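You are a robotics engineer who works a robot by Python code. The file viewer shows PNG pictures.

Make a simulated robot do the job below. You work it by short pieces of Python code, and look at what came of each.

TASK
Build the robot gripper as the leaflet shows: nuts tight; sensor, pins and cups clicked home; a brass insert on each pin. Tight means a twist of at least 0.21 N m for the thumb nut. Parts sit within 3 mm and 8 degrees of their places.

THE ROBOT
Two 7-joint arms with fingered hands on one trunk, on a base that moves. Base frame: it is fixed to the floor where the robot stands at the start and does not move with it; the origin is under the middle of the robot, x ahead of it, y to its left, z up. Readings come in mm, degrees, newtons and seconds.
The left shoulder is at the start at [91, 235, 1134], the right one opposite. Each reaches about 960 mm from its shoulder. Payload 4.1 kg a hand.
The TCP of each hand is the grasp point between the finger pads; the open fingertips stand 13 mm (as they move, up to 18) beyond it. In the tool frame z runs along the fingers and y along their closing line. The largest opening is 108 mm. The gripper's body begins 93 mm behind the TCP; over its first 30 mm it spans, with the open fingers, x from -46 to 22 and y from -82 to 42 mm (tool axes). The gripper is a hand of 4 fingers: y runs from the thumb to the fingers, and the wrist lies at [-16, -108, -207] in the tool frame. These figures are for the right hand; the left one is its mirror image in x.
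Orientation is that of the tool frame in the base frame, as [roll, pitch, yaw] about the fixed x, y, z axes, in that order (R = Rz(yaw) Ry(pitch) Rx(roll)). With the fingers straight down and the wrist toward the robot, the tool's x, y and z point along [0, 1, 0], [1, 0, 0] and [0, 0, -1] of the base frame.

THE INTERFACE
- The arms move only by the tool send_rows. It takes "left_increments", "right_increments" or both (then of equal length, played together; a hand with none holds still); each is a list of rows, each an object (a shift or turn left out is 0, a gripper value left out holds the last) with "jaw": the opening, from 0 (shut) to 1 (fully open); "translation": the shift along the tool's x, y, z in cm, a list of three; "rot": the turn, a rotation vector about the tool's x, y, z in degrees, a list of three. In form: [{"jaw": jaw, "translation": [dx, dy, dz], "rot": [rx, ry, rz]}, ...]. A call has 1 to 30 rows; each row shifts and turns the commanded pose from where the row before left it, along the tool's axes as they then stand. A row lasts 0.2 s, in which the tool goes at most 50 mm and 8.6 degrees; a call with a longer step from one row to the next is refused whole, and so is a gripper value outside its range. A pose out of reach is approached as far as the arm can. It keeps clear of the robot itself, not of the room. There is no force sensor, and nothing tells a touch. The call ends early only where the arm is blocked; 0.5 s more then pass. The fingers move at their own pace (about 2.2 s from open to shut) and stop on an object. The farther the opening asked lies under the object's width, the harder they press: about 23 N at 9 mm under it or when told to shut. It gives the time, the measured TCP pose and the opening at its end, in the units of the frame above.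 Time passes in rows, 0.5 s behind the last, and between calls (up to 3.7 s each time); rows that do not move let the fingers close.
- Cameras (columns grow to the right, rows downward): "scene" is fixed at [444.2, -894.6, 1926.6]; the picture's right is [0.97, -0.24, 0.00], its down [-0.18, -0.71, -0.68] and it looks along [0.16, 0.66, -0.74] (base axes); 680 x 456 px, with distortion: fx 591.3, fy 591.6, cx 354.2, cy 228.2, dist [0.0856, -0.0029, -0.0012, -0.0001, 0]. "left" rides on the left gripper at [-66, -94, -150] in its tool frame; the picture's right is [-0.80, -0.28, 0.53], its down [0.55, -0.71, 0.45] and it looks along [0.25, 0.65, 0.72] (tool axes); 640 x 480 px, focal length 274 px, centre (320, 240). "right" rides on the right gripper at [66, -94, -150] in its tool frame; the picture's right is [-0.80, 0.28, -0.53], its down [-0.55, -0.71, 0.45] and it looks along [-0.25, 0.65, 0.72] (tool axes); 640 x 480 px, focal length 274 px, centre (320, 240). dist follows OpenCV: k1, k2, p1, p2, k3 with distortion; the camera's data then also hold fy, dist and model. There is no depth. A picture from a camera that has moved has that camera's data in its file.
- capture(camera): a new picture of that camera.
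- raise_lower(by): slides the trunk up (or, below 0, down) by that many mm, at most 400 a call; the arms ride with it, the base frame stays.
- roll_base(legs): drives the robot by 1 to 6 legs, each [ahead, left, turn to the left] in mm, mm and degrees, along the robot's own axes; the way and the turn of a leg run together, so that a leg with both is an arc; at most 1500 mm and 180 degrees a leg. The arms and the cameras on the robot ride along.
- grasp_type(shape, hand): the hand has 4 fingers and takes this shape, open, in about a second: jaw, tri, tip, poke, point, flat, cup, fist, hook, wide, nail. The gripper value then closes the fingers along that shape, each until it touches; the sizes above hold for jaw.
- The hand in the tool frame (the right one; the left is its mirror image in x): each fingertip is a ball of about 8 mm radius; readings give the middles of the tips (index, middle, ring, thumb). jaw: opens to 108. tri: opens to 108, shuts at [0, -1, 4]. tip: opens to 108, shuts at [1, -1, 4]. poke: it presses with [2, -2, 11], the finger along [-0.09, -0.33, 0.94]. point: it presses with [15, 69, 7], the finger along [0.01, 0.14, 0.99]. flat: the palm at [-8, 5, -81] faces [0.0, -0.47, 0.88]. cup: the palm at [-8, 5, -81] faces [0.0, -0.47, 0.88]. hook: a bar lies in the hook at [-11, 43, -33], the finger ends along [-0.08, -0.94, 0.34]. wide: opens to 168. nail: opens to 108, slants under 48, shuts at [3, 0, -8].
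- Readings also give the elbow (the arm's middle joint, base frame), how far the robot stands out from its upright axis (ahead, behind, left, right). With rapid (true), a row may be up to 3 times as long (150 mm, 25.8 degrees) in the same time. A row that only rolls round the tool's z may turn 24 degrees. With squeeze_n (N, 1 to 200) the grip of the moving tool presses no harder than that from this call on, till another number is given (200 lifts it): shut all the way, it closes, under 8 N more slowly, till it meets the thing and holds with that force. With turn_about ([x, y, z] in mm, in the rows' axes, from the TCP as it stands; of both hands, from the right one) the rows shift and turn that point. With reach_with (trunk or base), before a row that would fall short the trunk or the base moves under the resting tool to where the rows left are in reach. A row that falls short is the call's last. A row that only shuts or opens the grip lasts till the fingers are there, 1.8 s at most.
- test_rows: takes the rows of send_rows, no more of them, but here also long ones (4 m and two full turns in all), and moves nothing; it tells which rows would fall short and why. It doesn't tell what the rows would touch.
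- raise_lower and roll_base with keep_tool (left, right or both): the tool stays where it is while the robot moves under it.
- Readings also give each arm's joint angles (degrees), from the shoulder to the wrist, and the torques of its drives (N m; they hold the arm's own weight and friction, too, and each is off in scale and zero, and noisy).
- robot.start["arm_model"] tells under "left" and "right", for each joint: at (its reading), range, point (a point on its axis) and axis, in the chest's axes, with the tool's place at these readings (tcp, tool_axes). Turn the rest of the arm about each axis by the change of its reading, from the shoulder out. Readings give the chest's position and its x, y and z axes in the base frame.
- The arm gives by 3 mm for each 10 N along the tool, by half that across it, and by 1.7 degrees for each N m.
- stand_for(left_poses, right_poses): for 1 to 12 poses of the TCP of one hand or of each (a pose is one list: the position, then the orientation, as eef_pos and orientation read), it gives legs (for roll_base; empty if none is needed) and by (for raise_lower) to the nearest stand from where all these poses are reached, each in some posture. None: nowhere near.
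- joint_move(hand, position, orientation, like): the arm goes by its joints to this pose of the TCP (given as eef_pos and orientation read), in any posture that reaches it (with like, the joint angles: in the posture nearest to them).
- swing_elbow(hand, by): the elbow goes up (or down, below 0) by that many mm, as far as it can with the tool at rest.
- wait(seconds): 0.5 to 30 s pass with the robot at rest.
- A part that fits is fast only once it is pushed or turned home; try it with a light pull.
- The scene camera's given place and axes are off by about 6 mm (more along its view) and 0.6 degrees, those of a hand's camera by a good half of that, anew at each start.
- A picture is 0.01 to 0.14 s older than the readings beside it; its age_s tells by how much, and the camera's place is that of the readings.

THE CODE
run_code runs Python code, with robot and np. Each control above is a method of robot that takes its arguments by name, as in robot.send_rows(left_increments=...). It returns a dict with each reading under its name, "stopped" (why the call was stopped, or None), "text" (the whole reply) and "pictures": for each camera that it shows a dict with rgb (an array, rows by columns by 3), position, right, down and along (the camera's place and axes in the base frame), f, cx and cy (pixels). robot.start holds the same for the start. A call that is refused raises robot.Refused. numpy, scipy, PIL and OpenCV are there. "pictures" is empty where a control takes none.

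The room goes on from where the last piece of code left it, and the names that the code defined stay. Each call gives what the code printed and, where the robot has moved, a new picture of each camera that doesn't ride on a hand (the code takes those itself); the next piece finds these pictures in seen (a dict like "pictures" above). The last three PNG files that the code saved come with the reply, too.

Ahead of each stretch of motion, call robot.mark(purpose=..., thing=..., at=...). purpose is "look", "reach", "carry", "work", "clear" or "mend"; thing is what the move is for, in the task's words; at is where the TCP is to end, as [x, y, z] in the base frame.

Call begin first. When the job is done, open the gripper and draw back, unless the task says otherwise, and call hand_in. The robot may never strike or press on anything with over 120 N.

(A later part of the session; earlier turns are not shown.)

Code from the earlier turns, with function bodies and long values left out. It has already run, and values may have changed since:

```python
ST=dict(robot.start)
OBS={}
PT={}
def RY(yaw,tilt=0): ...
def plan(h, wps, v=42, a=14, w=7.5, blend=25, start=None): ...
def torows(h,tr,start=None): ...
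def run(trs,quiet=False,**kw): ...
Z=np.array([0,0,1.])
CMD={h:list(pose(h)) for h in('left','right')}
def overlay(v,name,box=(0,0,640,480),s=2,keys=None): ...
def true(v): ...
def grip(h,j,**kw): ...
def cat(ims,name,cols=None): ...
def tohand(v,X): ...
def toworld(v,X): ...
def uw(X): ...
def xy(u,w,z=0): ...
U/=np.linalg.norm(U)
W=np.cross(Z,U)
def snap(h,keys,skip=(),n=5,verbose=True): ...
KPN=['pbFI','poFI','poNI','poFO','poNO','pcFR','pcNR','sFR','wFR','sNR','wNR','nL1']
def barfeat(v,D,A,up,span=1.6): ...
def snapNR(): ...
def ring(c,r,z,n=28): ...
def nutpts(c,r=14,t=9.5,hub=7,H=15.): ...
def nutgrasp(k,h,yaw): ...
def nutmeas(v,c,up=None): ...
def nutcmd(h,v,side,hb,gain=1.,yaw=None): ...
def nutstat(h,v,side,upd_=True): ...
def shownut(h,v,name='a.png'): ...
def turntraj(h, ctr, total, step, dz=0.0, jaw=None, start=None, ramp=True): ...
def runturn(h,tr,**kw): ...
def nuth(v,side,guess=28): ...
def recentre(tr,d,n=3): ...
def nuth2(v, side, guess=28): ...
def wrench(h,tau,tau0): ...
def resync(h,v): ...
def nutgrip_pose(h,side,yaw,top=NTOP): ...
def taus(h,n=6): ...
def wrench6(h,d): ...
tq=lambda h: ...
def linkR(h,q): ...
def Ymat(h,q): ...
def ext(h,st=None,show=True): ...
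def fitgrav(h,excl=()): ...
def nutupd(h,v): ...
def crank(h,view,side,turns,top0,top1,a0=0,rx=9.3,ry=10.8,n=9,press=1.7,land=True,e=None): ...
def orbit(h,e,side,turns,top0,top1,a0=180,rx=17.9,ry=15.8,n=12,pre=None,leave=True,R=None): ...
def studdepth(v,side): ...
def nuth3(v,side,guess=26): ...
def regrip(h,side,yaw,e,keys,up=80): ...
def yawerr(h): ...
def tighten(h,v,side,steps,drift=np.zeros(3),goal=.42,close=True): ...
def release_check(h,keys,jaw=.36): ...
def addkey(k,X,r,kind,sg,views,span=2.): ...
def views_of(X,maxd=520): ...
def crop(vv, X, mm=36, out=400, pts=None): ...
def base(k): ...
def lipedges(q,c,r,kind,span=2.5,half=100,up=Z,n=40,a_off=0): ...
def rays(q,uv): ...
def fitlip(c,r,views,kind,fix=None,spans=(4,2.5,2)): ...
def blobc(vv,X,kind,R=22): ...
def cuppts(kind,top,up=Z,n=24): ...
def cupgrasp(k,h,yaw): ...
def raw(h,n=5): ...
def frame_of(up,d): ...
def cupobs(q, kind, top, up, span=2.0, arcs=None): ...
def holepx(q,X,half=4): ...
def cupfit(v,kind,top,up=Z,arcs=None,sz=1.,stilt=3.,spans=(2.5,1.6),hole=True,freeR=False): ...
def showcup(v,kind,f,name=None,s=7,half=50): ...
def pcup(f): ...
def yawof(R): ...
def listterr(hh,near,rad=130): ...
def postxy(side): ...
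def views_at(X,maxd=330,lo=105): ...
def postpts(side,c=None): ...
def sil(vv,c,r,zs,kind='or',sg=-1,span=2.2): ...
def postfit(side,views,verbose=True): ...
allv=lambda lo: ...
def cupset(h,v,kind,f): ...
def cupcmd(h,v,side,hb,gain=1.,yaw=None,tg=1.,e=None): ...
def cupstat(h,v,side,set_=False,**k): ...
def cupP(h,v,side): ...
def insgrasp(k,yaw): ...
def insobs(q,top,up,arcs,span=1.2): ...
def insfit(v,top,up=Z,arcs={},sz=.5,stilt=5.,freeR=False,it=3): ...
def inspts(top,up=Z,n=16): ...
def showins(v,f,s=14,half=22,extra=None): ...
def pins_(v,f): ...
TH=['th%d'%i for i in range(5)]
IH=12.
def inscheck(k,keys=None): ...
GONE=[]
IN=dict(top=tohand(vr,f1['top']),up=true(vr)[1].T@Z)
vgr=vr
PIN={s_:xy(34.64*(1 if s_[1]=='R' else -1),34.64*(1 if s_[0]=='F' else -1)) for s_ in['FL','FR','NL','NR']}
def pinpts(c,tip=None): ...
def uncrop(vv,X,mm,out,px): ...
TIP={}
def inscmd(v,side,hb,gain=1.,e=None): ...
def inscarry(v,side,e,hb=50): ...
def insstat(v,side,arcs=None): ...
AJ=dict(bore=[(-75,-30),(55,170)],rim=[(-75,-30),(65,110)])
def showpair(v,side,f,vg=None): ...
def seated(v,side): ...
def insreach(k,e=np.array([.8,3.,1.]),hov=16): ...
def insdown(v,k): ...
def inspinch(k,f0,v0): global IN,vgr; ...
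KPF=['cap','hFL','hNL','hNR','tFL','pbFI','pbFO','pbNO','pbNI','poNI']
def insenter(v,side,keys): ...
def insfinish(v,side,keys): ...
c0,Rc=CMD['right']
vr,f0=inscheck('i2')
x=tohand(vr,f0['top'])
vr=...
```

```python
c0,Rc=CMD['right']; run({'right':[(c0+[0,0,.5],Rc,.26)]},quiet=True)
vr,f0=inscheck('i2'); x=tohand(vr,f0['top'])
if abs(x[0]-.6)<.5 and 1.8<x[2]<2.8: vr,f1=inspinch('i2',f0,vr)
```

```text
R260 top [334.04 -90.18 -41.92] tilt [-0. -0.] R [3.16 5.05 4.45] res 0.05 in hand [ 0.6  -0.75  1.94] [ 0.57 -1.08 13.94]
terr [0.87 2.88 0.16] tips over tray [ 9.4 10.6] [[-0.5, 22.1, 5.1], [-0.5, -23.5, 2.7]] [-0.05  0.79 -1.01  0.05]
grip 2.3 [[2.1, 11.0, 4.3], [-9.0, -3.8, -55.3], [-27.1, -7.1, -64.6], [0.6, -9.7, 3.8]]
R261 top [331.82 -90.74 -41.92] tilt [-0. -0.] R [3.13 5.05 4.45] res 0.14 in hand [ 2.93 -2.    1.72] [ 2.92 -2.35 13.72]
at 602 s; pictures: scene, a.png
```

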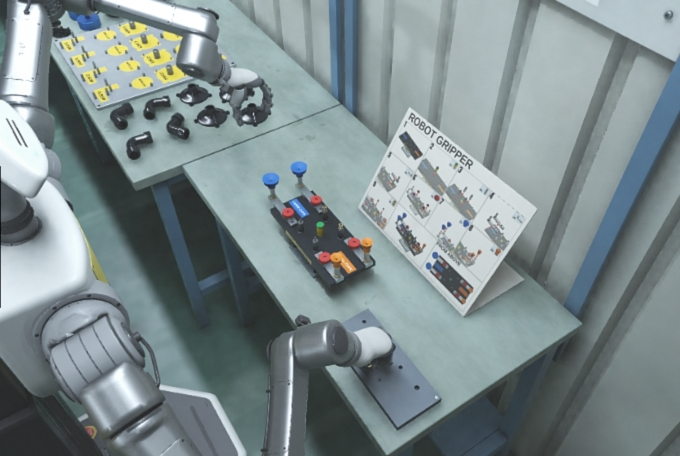

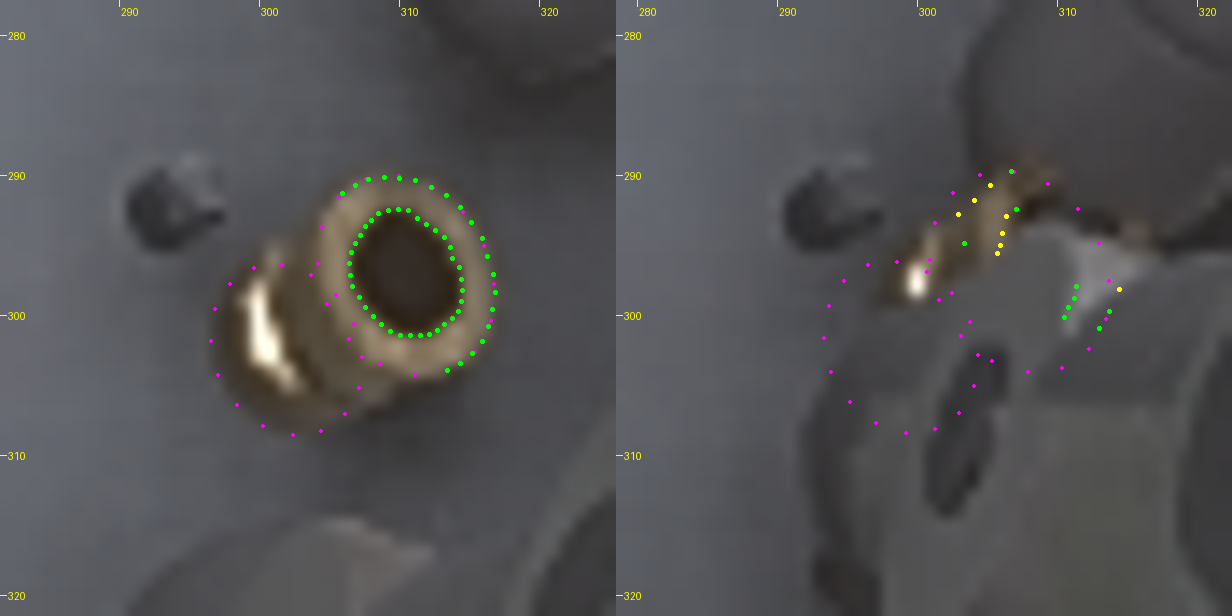

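```python
IN=dict(top=np.array([1.,-.5,1.9]),up=true(vr)[1].T@Z)
inscarry(vgr,'NL',np.array([1.5,2.5,.2]),hb=50); print(ST['right_fingertips'],ST['right_width'],ST['right_joint angles'])
KPN=['cap','hFL','hNL','hNR','tFL','pbFI','pbFO','pbNO','pbNI']
vr=snap('right',KPN); showpair(vr,'NL',None,'R252'); overlay(vr,'b.png',s=1,keys=KPN)
```

```text
19 right hand would fall  [[336, -91, -32], [335, -91, -17], [333, -91, 7], [331, -90, 38], [326, -90, 74], [309, -87, 96], [278, -82, 103], [241, -77, 103], [204, -71, 103], [167, -65, 103], [130, -60, 103], [93, -54, 103], [56, -48, 103], [21, -43, 103], [-8, -39, 103], [-24, -36, 93], [-29, -35, 78], [-31, -35, 68], [-31, -35, 64]]
Traceback (most recent call last):
  File "code309", line 2, in <module>
    inscarry(vgr,'NL',np.array([1.5,2.5,.2]),hb=50); print(ST['right_fingertips'],ST['right_width'],ST['right_joint angles'])
    ~~~~~~~~^^^^^^^^^^^^^^^^^^^^^^^^^^^^^^^^^^^^^^^
  File "code296", line 9, in inscarry
    t=robot.test_rows(right_increments=torows('right',tr))['text']; print(len(tr),t[:22],[uw(x[0]).round().astype(int).tolist() for x in tr]); assert t.startswith('every')
                                                                                                                                                      ~~~~~~~~~~~~^^^^^^^^^
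AssertionError
at 602 s; pictures: scene
```

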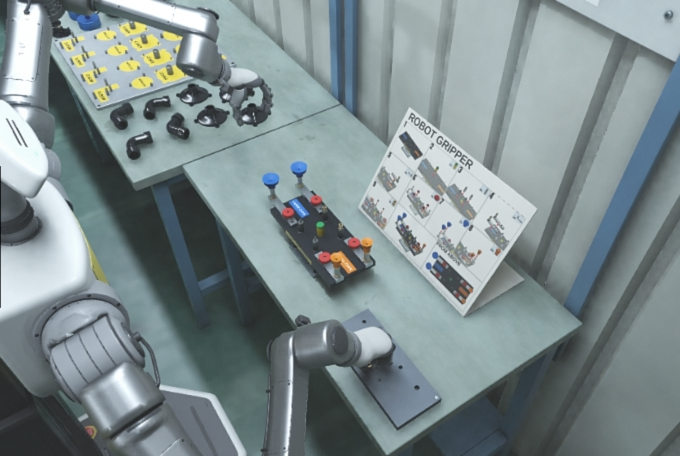

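```python
p,R=inscmd(vgr,'NL',50,e=np.array([1.5,2.5,.2])); c0=CMD['right'][0].copy(); zt=870.1+103
def cpath(p,R,via=None,yawv=None):
    dirn=(p-c0)*[1,1,0]; dirn/=np.linalg.norm(dirn)
    w=[(np.r_[c0[:2]+12*dirn[:2],zt],None)]+([(via,RY(yawv or 110,-1.8))] if via is not None else [])+[(np.r_[p[:2]-10*dirn[:2],zt],R),(p+[0,0,8],R),(p,R)]
    return plan('right',w,v=38,a=8,w=7,blend=45)
print(ST['right_joint angles'],ST['right_elbow'],[j['range'] for j in robot.start['arm_model']['right']['joints']] if 'joints' in robot.start['arm_model']['right'] else robot.start['arm_model']['right'].keys())
print(robot.test_rows(right_increments=torows('right',cpath(p,R)))['text'][:700])
for via,yv in [(xy(140,10,103),110),(xy(140,-50,103),125),(xy(160,0,103),130)]:
    print(uw(via),yv,robot.test_rows(right_increments=torows('right',cpath(p,R,via,yv)))['text'][:200])
```

```text
[8.6, 61.8, -20.8, 139.2, 31.6, -80.8, 54.7] [363.1, -631.7, 937.7] dict_keys(['at', 'range', 'point', 'axis', 'slides', 'tcp', 'tool_axes', 'A', 'P', 'lim', 'Rt'])
right hand would fall short: row 7 (row 7: joint 4, 6 at its end (1 is at the shoulder); short by 22.0 mm and 0.0 degrees; another posture of the arm reaches the last pose; with reach_with the robot looks for a place from which the rows are in reach)
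right fingertips at the last pose, as now bent (base frame): [[563.0, 81.0, 929.0], [550.0, 66.0, 990.0], [553.0, 48.0, 998.0], [543.0, 74.0, 929.0]]
[140.  10. 103.] 110 every row is in reach
right fingertips at the last pose, as now bent (base frame): [[563.0, 81.0, 929.0], [551.0, 65.0, 990.0], [554.0, 47.0, 999.0], [543.0, 73.0, 930.0]]
[140. -50. 103.] 125 every row is in reach
right fingertips at the last pose, as now bent (base frame): [[563.0, 81.0, 930.0], [550.0, 66.0, 990.0], [553.0, 48.0, 999.0], [543.0, 74.0, 930.0]]
[160.  -0. 103.] 130 every row is in reach
right fingertips at the last pose, as now bent (base frame): [[563.0, 81.0, 930.0], [551.0, 65.0, 990.0], [554.0, 47.0, 999.0], [543.0, 73.0, 930.0]]
at 602 s; pictures: scene
```

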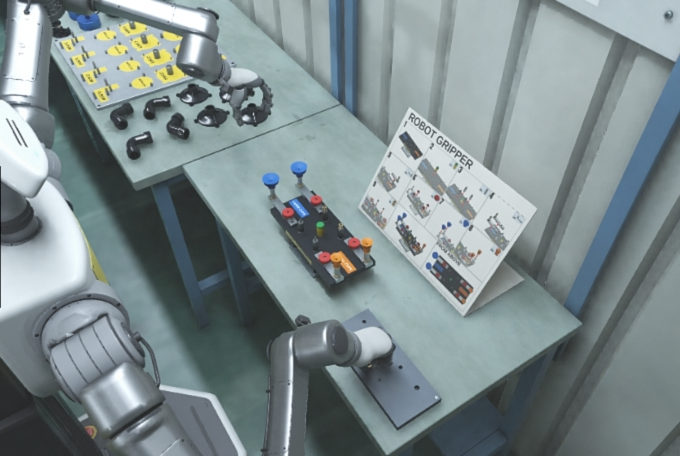

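```python
tr=cpath(p,R,xy(170,-5,103),122); t=robot.test_rows(right_increments=torows('right',tr))['text']; print(len(tr),t[:22],[uw(x[0]).round().astype(int).tolist() for x in tr]); assert t.startswith('every')
robot.mark(purpose='carry',thing='brass insert onto the near-left pin',at=[float(x) for x in p]); run({'right':tr})
print(ST['right_fingertips'],ST['right_width'],ST['right_joint angles'],ST['right_elbow'])
KPN=['cap','hFL','hNL','hNR','tFL','pbFI','pbFO','pbNO','pbNI']
vr=snap('right',KPN); showpair(vr,'NL',None,'R252'); overlay(vr,'b.png',s=1,keys=KPN)
```

```text
20 every row is in reach
 [[336, -91, -33], [335, -91, -17], [333, -91, 6], [331, -90, 36], [327, -89, 71], [314, -83, 94], [289, -70, 103], [257, -52, 103], [225, -35, 103], [193, -19, 103], [159, -11, 103], [124, -13, 103], [88, -19, 103], [53, -24, 103], [18, -30, 103], [-9, -35, 103], [-24, -36, 92], [-29, -35, 77], [-31, -35, 68], [-31, -35, 64]]
right t 607.1 pos [554.3  76.1 933.6] ori [178.6, 0.0, 109.8] w 3.8 err [ 3.22  2.74 -0.19] [-0.14  0.38 -0.2 ]
[[0.2, 10.2, 4.6], [-9.2, -1.7, -61.0], [-27.0, -6.7, -68.9], [1.1, -10.7, 4.0]] 3.8 [78.2, 33.2, -73.0, 124.9, 45.7, -101.1, 102.4] [577.7, -294.5, 1099.6]
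R262 located (8, 0.12) ['hFL', 'hNL', 'hNR', 'tFL', 'pbFI', 'pbFO', 'pbNO', 'pbNI'] true-cmd [2.51 3.41 0.46] [-0.22  0.33 -0.23]
at 607 s; pictures: scene, a.png, b.png
```

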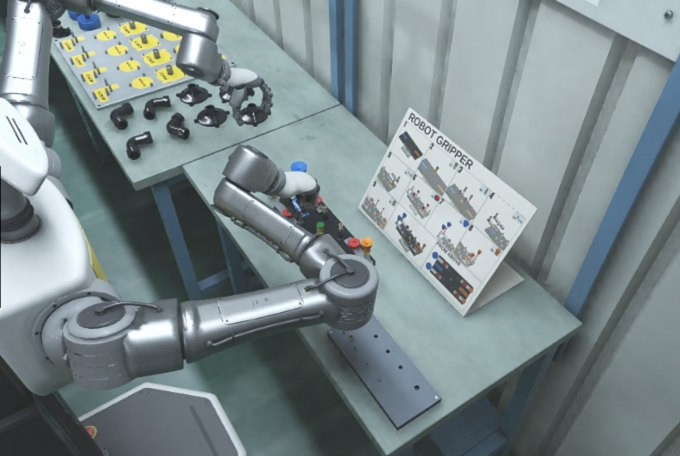

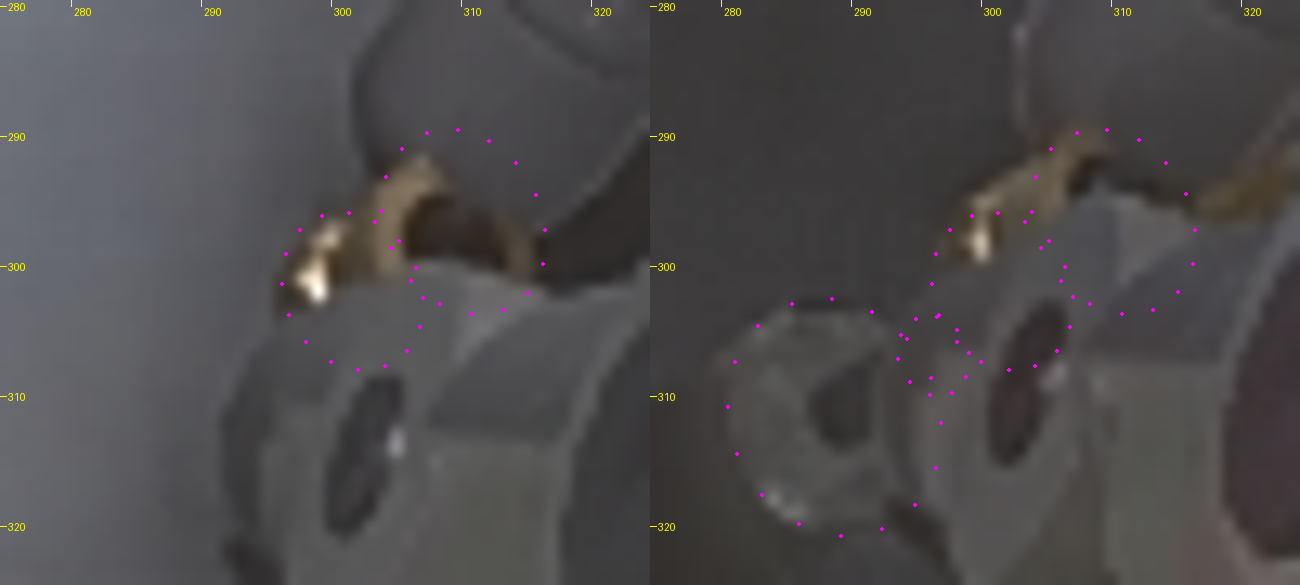

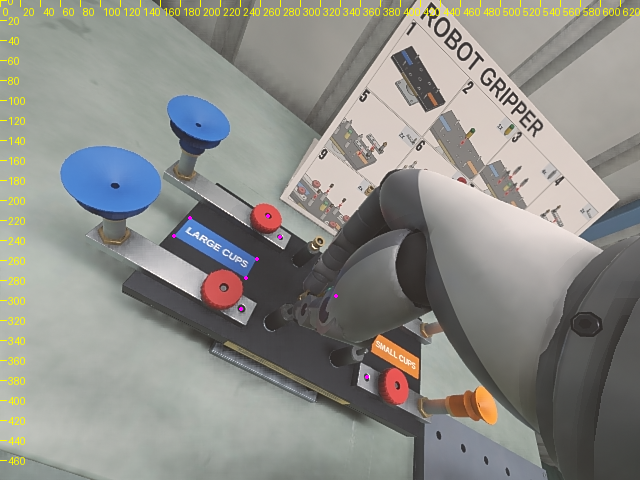

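```python
IN['top']=np.array([1.1,0.,1.9]); vref=vr
def boff(v,side): return (uw(toworld(v,IN['top']-IH*IN['up']))-uw(TIP[side])).round(2)
print(boff(vr,'NL'))
c,Rn=inscmd(vr,'NL',43.6,gain=.8); c0=CMD['right'][0]
run({'right':[(np.r_[c[:2],c0[2]-2],Rn,0.),(c+[0,0,1],Rn,0.),(c,Rn,0.)]},quiet=True)
vr=snap('right',KPN); print(boff(vr,'NL'),ext('right'),ST['right_fingertips']); showpair(vr,'NL',None,vref)
```

```text
[-0.58  1.7   8.08]
R263 located (8, 0.15) ['hFL', 'hNL', 'hNR', 'tFL', 'pbFI', 'pbFO', 'pbNO', 'pbNI'] true-cmd [2.44 3.13 1.03] [-0.27  0.32 -0.22]
[0.14 0.17 1.97] [ 0.7  -0.96  0.01 -0.  ] [[2.3, 10.2, 3.9], [-8.6, -3.4, -60.9], [-27.0, -6.7, -68.9], [1.1, -10.7, 4.0]]
at 608 s; pictures: scene, a.png
```

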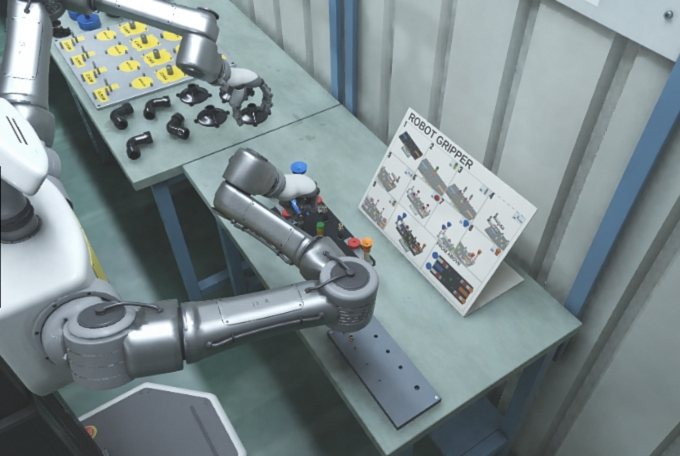

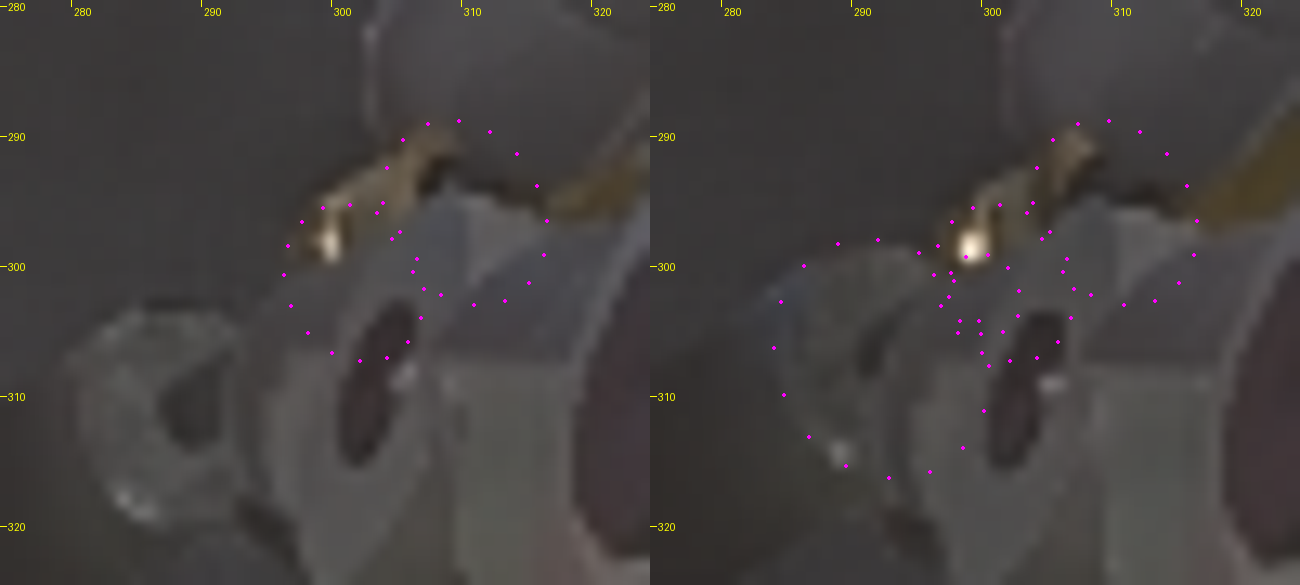

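```python
IN['top']=np.array([1.35,-.45,1.9]); vref=vr
c0,Rn=CMD['right']; d=.2*W+.1*U
run({'right':[(c0+d+[0,0,-z],Rn,0.) for z in (1.4,3.8,6)]},quiet=True)
vr=snap('right',KPN); print(boff(vr,'NL'),ext('right'),ST['right_fingertips']); showpair(vr,'NL',None,vref)
```

```text
R264 located (8, 0.12) ['hFL', 'hNL', 'hNR', 'tFL', 'pbFI', 'pbFO', 'pbNO', 'pbNI'] true-cmd [2.33 2.42 0.58] [-0.27  0.35 -0.26]
[ 0.61 -0.42 -4.49] [ 0.26  0.22 -0.47 -0.06] [[1.6, 10.4, 4.3], [-8.9, -2.2, -61.7], [-27.0, -6.7, -68.9], [1.4, -9.3, 3.5]]
at 609 s; pictures: scene, a.png
```

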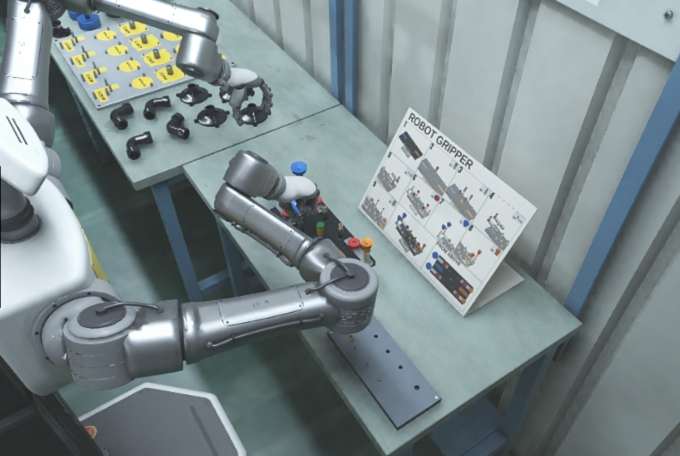

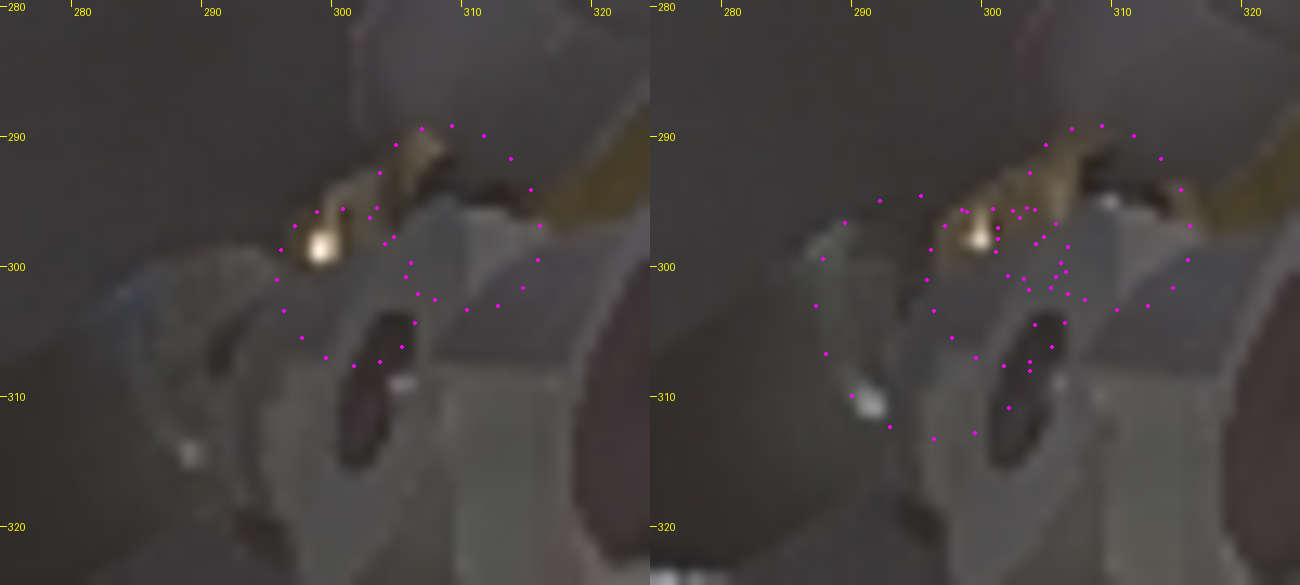

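```python
IN['top']=np.array([1.,0.,1.7]); vr,f=insfinish(vr,'NL',KPN)
```

```text
grip 25.8 [[0.0, 21.7, 5.2], [-9.7, -3.1, -53.8], [-27.4, -7.6, -60.5], [-1.2, -22.1, 3.9]]
R265 located (8, 0.08) ['hFL', 'hNL', 'hNR', 'tFL', 'pbFI', 'pbFO', 'pbNO', 'pbNI'] true-cmd [2.61 2.89 0.14] [-0.25  0.29 -0.25]
NL insert top vs nominal [0.13 0.43 0.  ] [3.16 5.08 4.45] 0.07
at 612 s; pictures: scene, a.png
```

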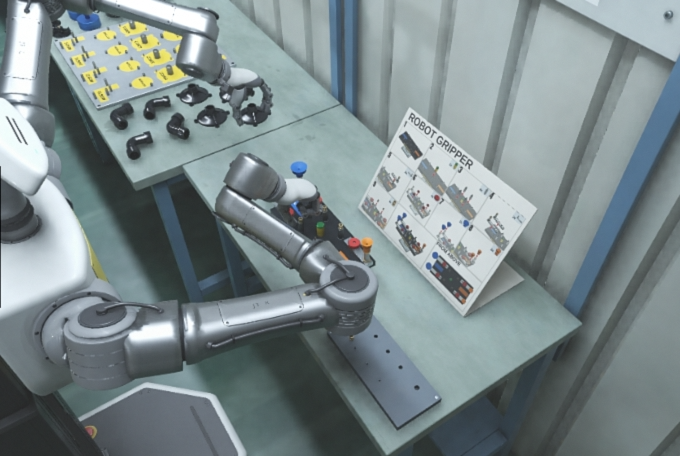

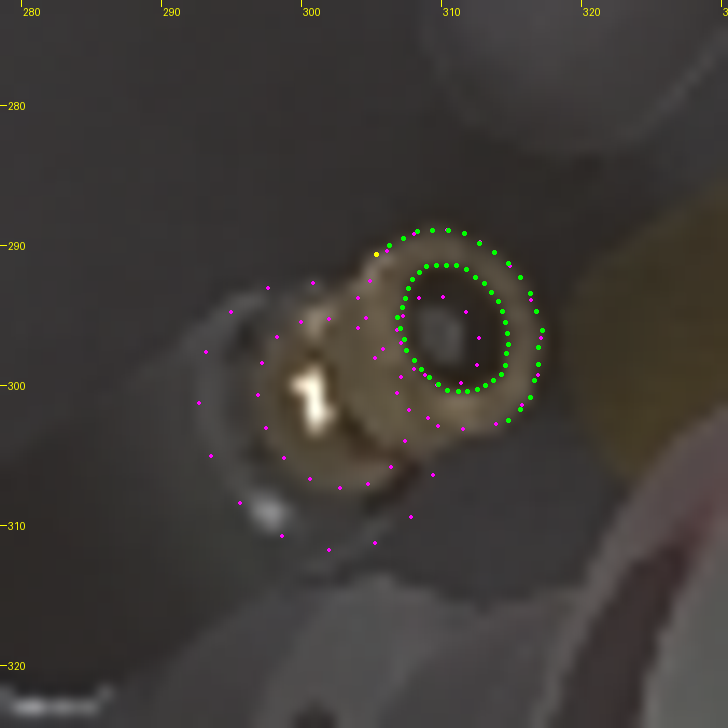

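```python
TI=np.array([.65,-1.4,2.15]); c0=CMD['right'][0].copy()
def rpath(yaw,via=None):
    Rr=RY(yaw,-1.8); G=PT['i1']-Rr@TI; p=G-np.array([1.3,3.,.6])+[0,0,16]; dirn=(p-c0)*[1,1,0]; dirn/=np.linalg.norm(dirn)
    w=[(np.r_[c0[:2]+4*dirn[:2],zt],None,.26)]+([(via,Rr)] if via is not None else [])+[(np.r_[p[:2]-12*dirn[:2],zt],Rr),(p+[0,0,12],Rr),(p,Rr)]
    return plan('right',w,v=40,a=10,w=7,blend=42),Rr,G
for yaw,via in [(110,None),(125,None),(135,None),(125,xy(130,-25,103)),(135,xy(130,-40,103))]:
    tr,Rr,G=rpath(yaw,via); print(yaw,via is not None,robot.test_rows(right_increments=torows('right',tr))['text'][:120].replace('\n',' '))
```

```text
110 False every row is in reach right fingertips at the last pose, as now bent (base frame): [[629.0, -206.0, 841.0], [607.0, -224
125 False every row is in reach right fingertips at the last pose, as now bent (base frame): [[626.0, -200.0, 842.0], [609.0, -223
135 False every row is in reach right fingertips at the last pose, as now bent (base frame): [[624.0, -197.0, 842.0], [611.0, -223
125 True every row is in reach right fingertips at the last pose, as now bent (base frame): [[626.0, -201.0, 842.0], [609.0, -223
135 True every row is in reach right fingertips at the last pose, as now bent (base frame): [[624.0, -197.0, 841.0], [611.0, -223
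at 612 s; pictures: scene
```

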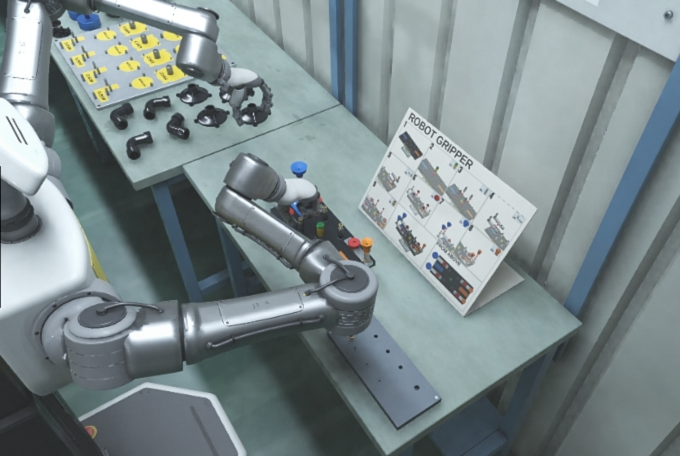

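```python
tr,Ri,G=rpath(125); print([uw(x[0]).round().astype(int).tolist() for x in tr])
assert min(uw(x[0])[2] for x in tr if 95<uw(x[0])[0]<175)>95
robot.mark(purpose='reach',thing='last brass insert',at=[float(x) for x in G]); run({'right':tr})
KT=TH+['i1','tS1']
vr,f0=inscheck('i1'); print(ST['right_joint angles'],[k for a,k in OBS if a==vr]); overlay(vr,'b.png',s=1,keys=KT)
insdown(vr,'i1'); vr,f0=inscheck('i1'); print([k for a,k in OBS if a==vr]); showins(vr,f0,half=28).save('a.png')
```

```text
[[-31, -37, 54], [-29, -37, 73], [-21, -38, 95], [9, -43, 103], [47, -49, 103], [85, -55, 103], [123, -61, 103], [161, -67, 103], [198, -73, 103], [231, -78, 98], [249, -81, 75], [254, -81, 41], [257, -82, 13], [259, -82, -7], [260, -82, -19], [260, -82, -24]]
right t 616.6 pos [ 607.7 -214.1  846.3] ori [178.2, -0.1, 125.0] w 26.1 err [1.25 1.63 0.54] [0.08 0.06 0.  ]
R266 top [256.8  -81.59 -41.92] tilt [-0. -0.] R [3.17 5.01 4.45] res 0.06 in hand [ 1.29 -1.23 18.43] [ 1.28 -1.62 30.42]
terr [0.88 2.05 0.86] tips over tray [25.9 25.8] [[0.0, 21.7, 5.2], [-1.2, -22.1, 3.9]] [-0.19  0.88 -1.39  0.  ]
[16.1, 49.8, -21.4, 140.3, 35.3, -88.4, 40.4] ['tS1', 'th0', 'th3', 'th4']
R267 top [256.69 -81.68 -41.92] tilt [-0. -0.] R [3.19 5.08 4.45] res 0.04 in hand [ 0.75 -1.94  2.41] [ 0.74 -2.32 14.4 ]
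terr [1.25 2.34 1.14] tips over tray [9.9 9.8] [[0.0, 21.7, 5.2], [-1.2, -22.1, 3.9]] [ 0.86 -0.92 -0.85 -0.02]
['tS1', 'th0', 'th1', 'th3', 'th4']
at 618 s; pictures: scene, b.png, a.png
```

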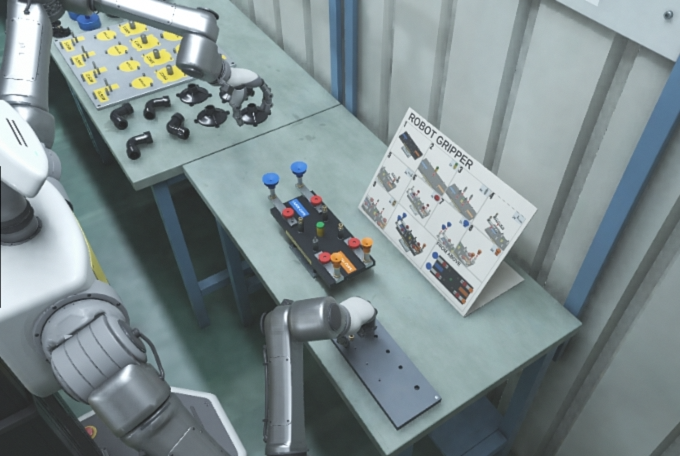

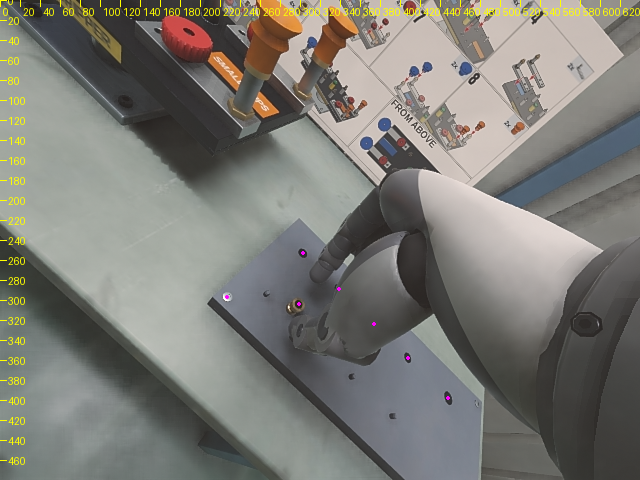

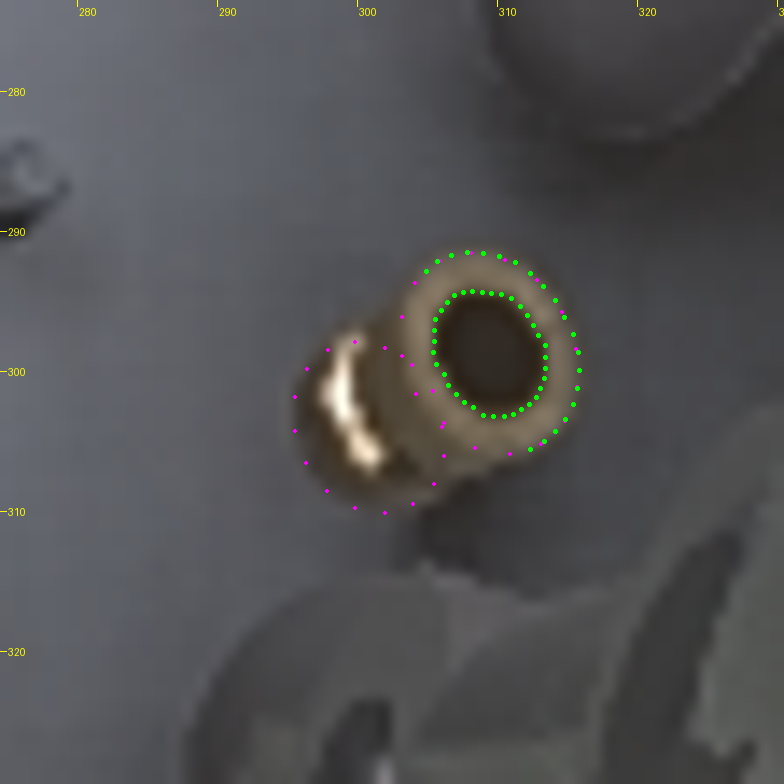

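```python
v0=vr; grip('right',0.,squeeze_n=5); GONE.append('i1')
vr=snap('right',TH+['tS1'],verbose=False); f1=insfit(vr,f0['top'],arcs=AJ,sz=.15,stilt=.1); pins_(vr,f1)
cat([showins(v0,f0),showins(vr,f1)],'a.png'); IN=dict(top=tohand(vr,f1['top']),up=true(vr)[1].T@Z); vgr=vr
```

```text
grip 3.2 [[0.7, 8.7, 4.9], [-10.4, -3.6, -54.0], [-26.6, -7.8, -62.0], [0.1, -12.4, 2.3]]
R268 top [256.28 -79.76 -41.91] tilt [-0. -0.] R [3.19 5.1  4.45] res 0.09 in hand [ 0.95 -0.59  1.74] [ 0.94 -0.95 13.74]
at 619 s; pictures: scene, a.png
```

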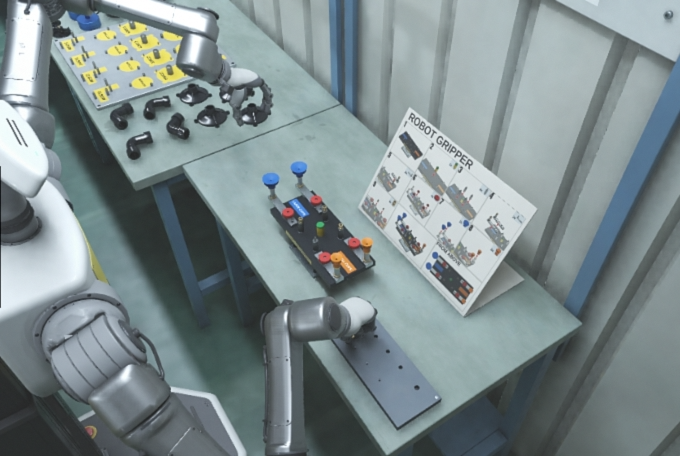

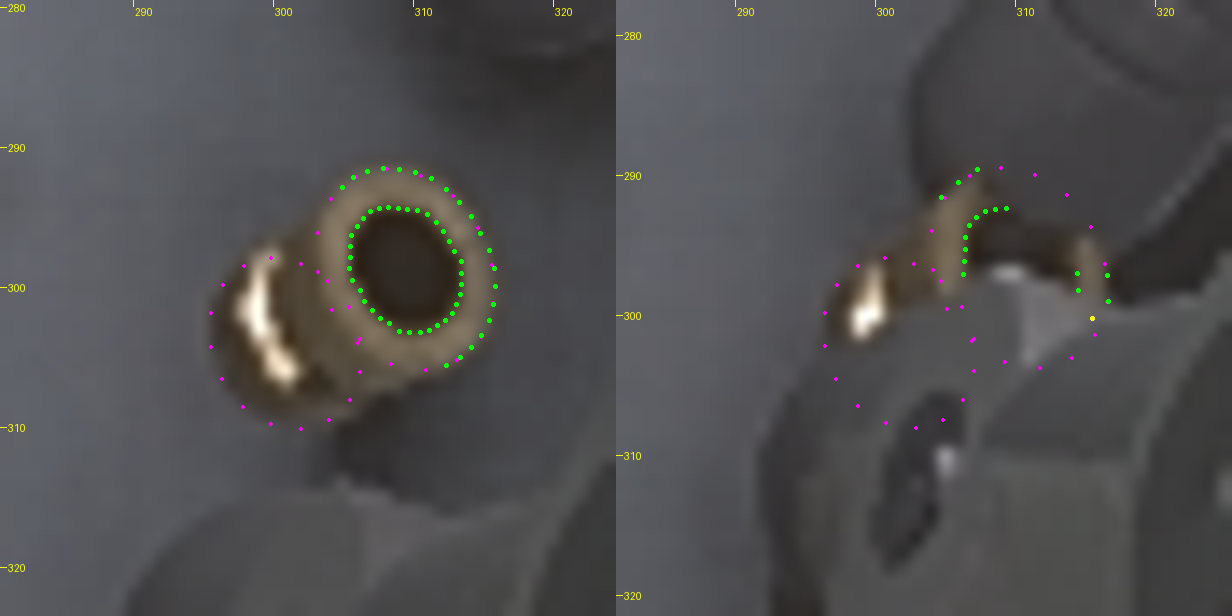

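```python
IN['top']=np.array([.8,-.4,2.1])
inscarry(vgr,'NR',np.array([1.8,2.8,.5]),hb=48.5); print(ST['right_fingertips'],ST['right_width'],ST['right_joint angles'])
KPQ=['cap','hFL','hNL','tFL','pbFI','pbFO','pbNO','pbNI']
vr=snap('right',KPQ); f=insstat(vr,'NR'); showpair(vr,'NR',f); overlay(vr,'b.png',s=1,keys=KPQ)
```

```text
15 every row is in reach
 [[258, -82, -33], [257, -81, -17], [255, -81, 7], [252, -80, 39], [247, -79, 75], [230, -76, 97], [198, -69, 103], [161, -62, 103], [124, -54, 103], [89, -47, 103], [60, -41, 103], [45, -38, 92], [39, -37, 77], [38, -36, 66], [38, -36, 62]]
right t 622.4 pos [575.6  11.4 933.3] ori [178.3, 0.1, 124.9] w 1.6 err [2.14 2.89 1.11] [-0.14  0.02 -0.1 ]
[[0.7, 8.7, 4.9], [-10.1, -2.4, -61.2], [-26.9, -5.3, -69.5], [-0.8, -11.9, 3.9]] 1.6 [58.4, 37.6, -53.2, 131.5, 38.9, -100.7, 71.7]
R269 located (8, 0.08) ['cap', 'hFL', 'hNL', 'tFL', 'pbFI', 'pbFO', 'pbNO', 'pbNI'] true-cmd [2.28 2.74 0.8 ] [-0.14  0.04 -0.15]
bottom vs tip [0.25 0.42 7.3 ] top moved in hand [ 0.24 -0.09  0.  ] res 0.12 1.6 [ 0.53 -0.48 -0.4   0.02]
at 622 s; pictures: scene, a.png, b.png
```

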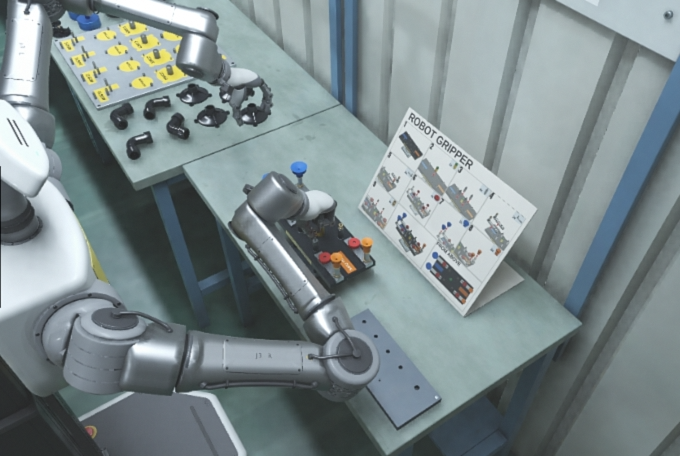

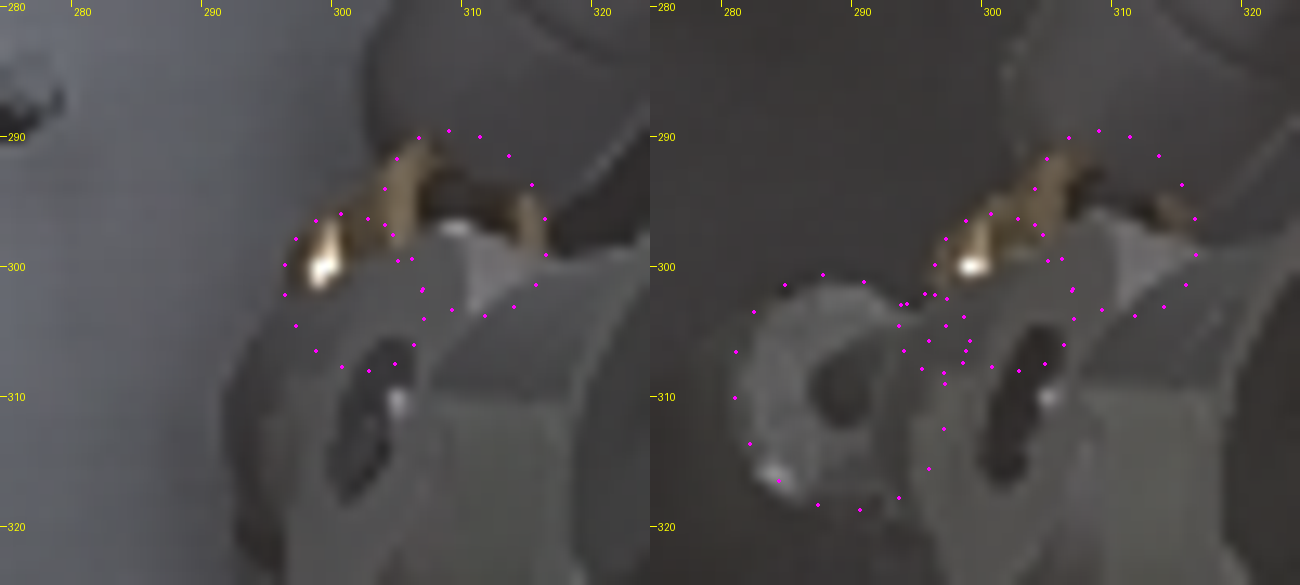

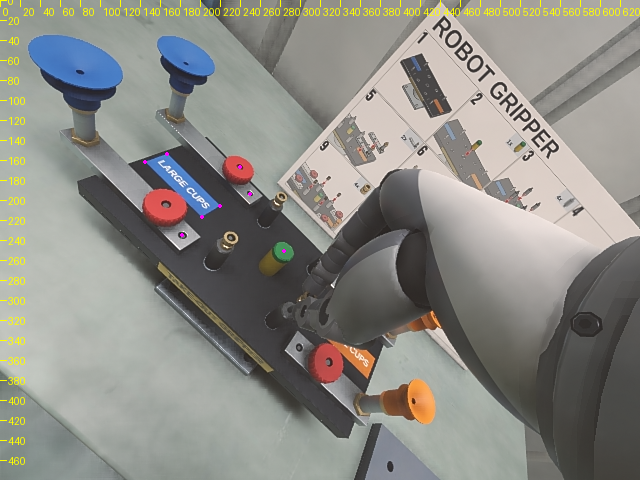

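```python
vr,ok=insenter(vr,'NR',KPQ)
```

```text
R270 located (8, 0.12) ['cap', 'hFL', 'hNL', 'tFL', 'pbFI', 'pbFO', 'pbNO', 'pbNI'] true-cmd [2.   2.31 0.17] [-0.07  0.01 -0.16]
bottom vs tip [ 0.34 -0.3   1.47] top moved in hand [ 0.5  -0.77 -0.02] res 0.11 0.9 [-0.17  0.63 -0.84 -0.02]
NOT entering [ 0.17 -0.83  1.47]
at 624 s; pictures: scene, a.png
```

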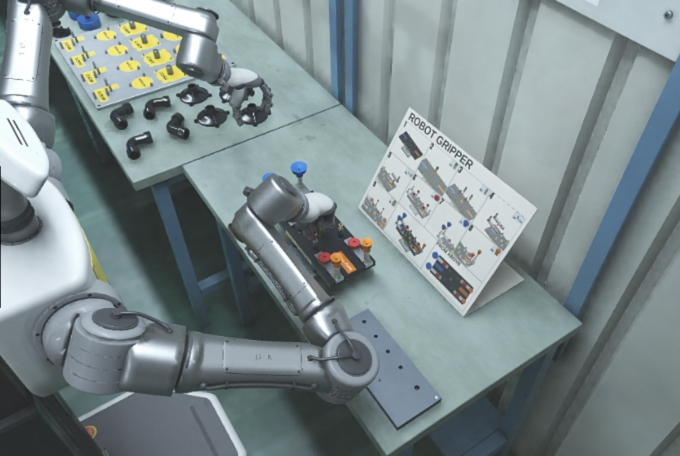

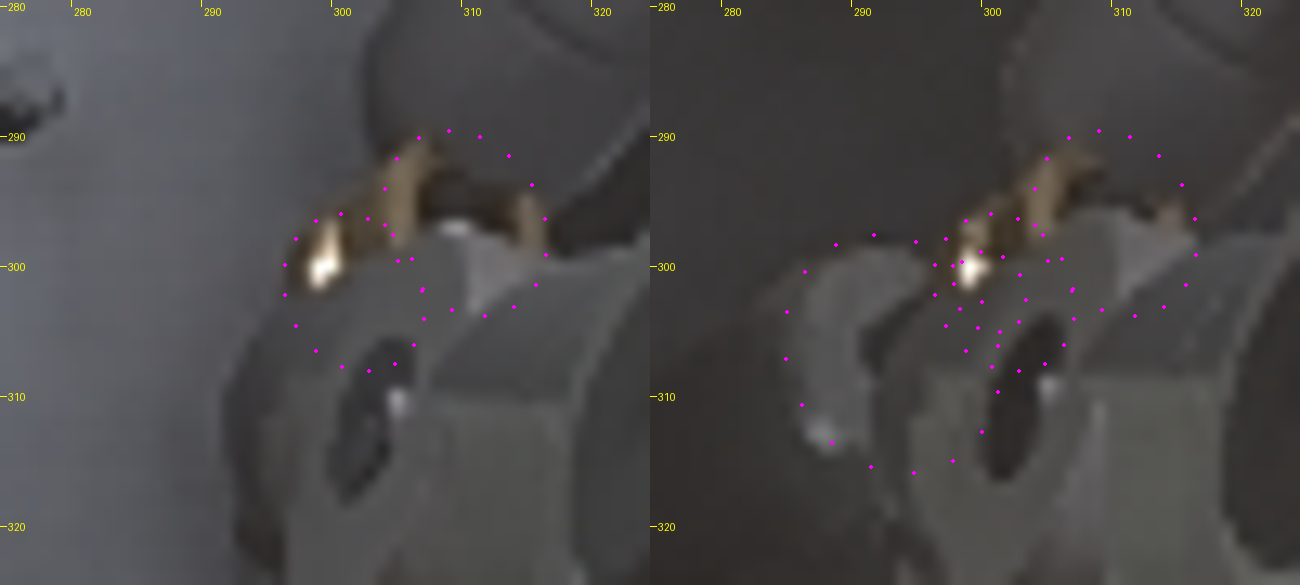

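```python
vref=vr; IN['top']=np.array([.9,-.5,2.4]); print(boff(vr,'NR'))
c0,Rn=CMD['right']; d=.35*W-.2*U
run({'right':[(c0+d+[0,0,-z],Rn,0.) for z in (1.1,3.3,5.4)]},quiet=True)
vr=snap('right',KPQ); print(boff(vr,'NR'),ext('right'),ST['right_fingertips']); showpair(vr,'NR',None,vref)
```

```text
[ 0.27 -0.42  1.17]
R271 located (8, 0.09) ['cap', 'hFL', 'hNL', 'tFL', 'pbFI', 'pbFO', 'pbNO', 'pbNI'] true-cmd [1.54 2.62 0.3 ] [-0.1   0.05 -0.16]
[-0.38 -0.41 -4.1 ] [-0.04 -0.65  0.07  0.06] [[0.7, 8.7, 4.9], [-10.1, -2.4, -61.2], [-26.9, -5.3, -69.5], [-0.8, -11.9, 3.9]]
at 625 s; pictures: scene, a.png
```

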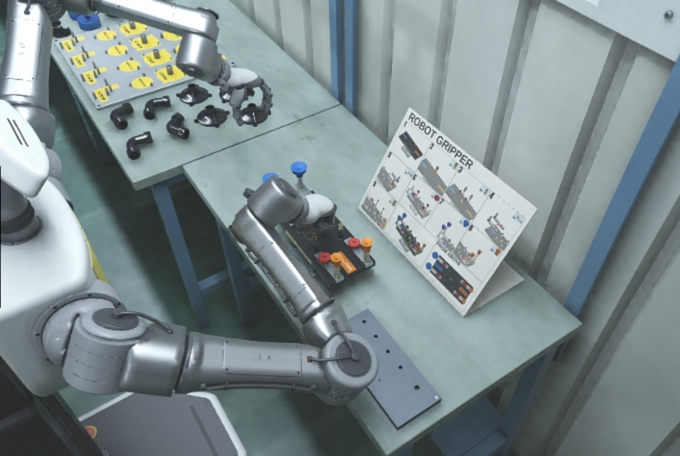

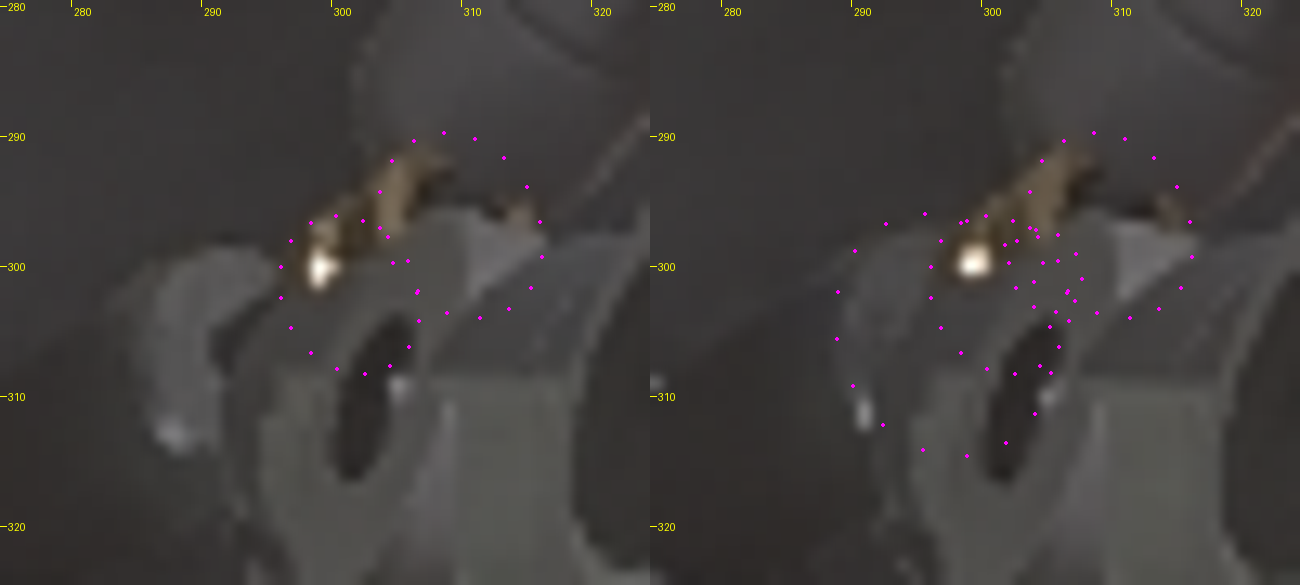

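```python
vr,f=insfinish(vr,'NR',KPQ); overlay(vr,'b.png',s=2,keys=KPQ)
```

```text
grip 27.3 [[0.2, 21.5, 4.4], [-8.9, -4.1, -51.3], [-26.7, -7.3, -59.7], [-0.5, -21.6, 4.4]]
R272 located (8, 0.09) ['cap', 'hFL', 'hNL', 'tFL', 'pbFI', 'pbFO', 'pbNO', 'pbNI'] true-cmd [1.11 2.63 0.54] [-0.08 -0.04 -0.18]
NR insert top vs nominal [ 0.19 -0.61  0.  ] [3.18 5.13 4.45] 0.07
at 628 s; pictures: scene, a.png, b.png
```

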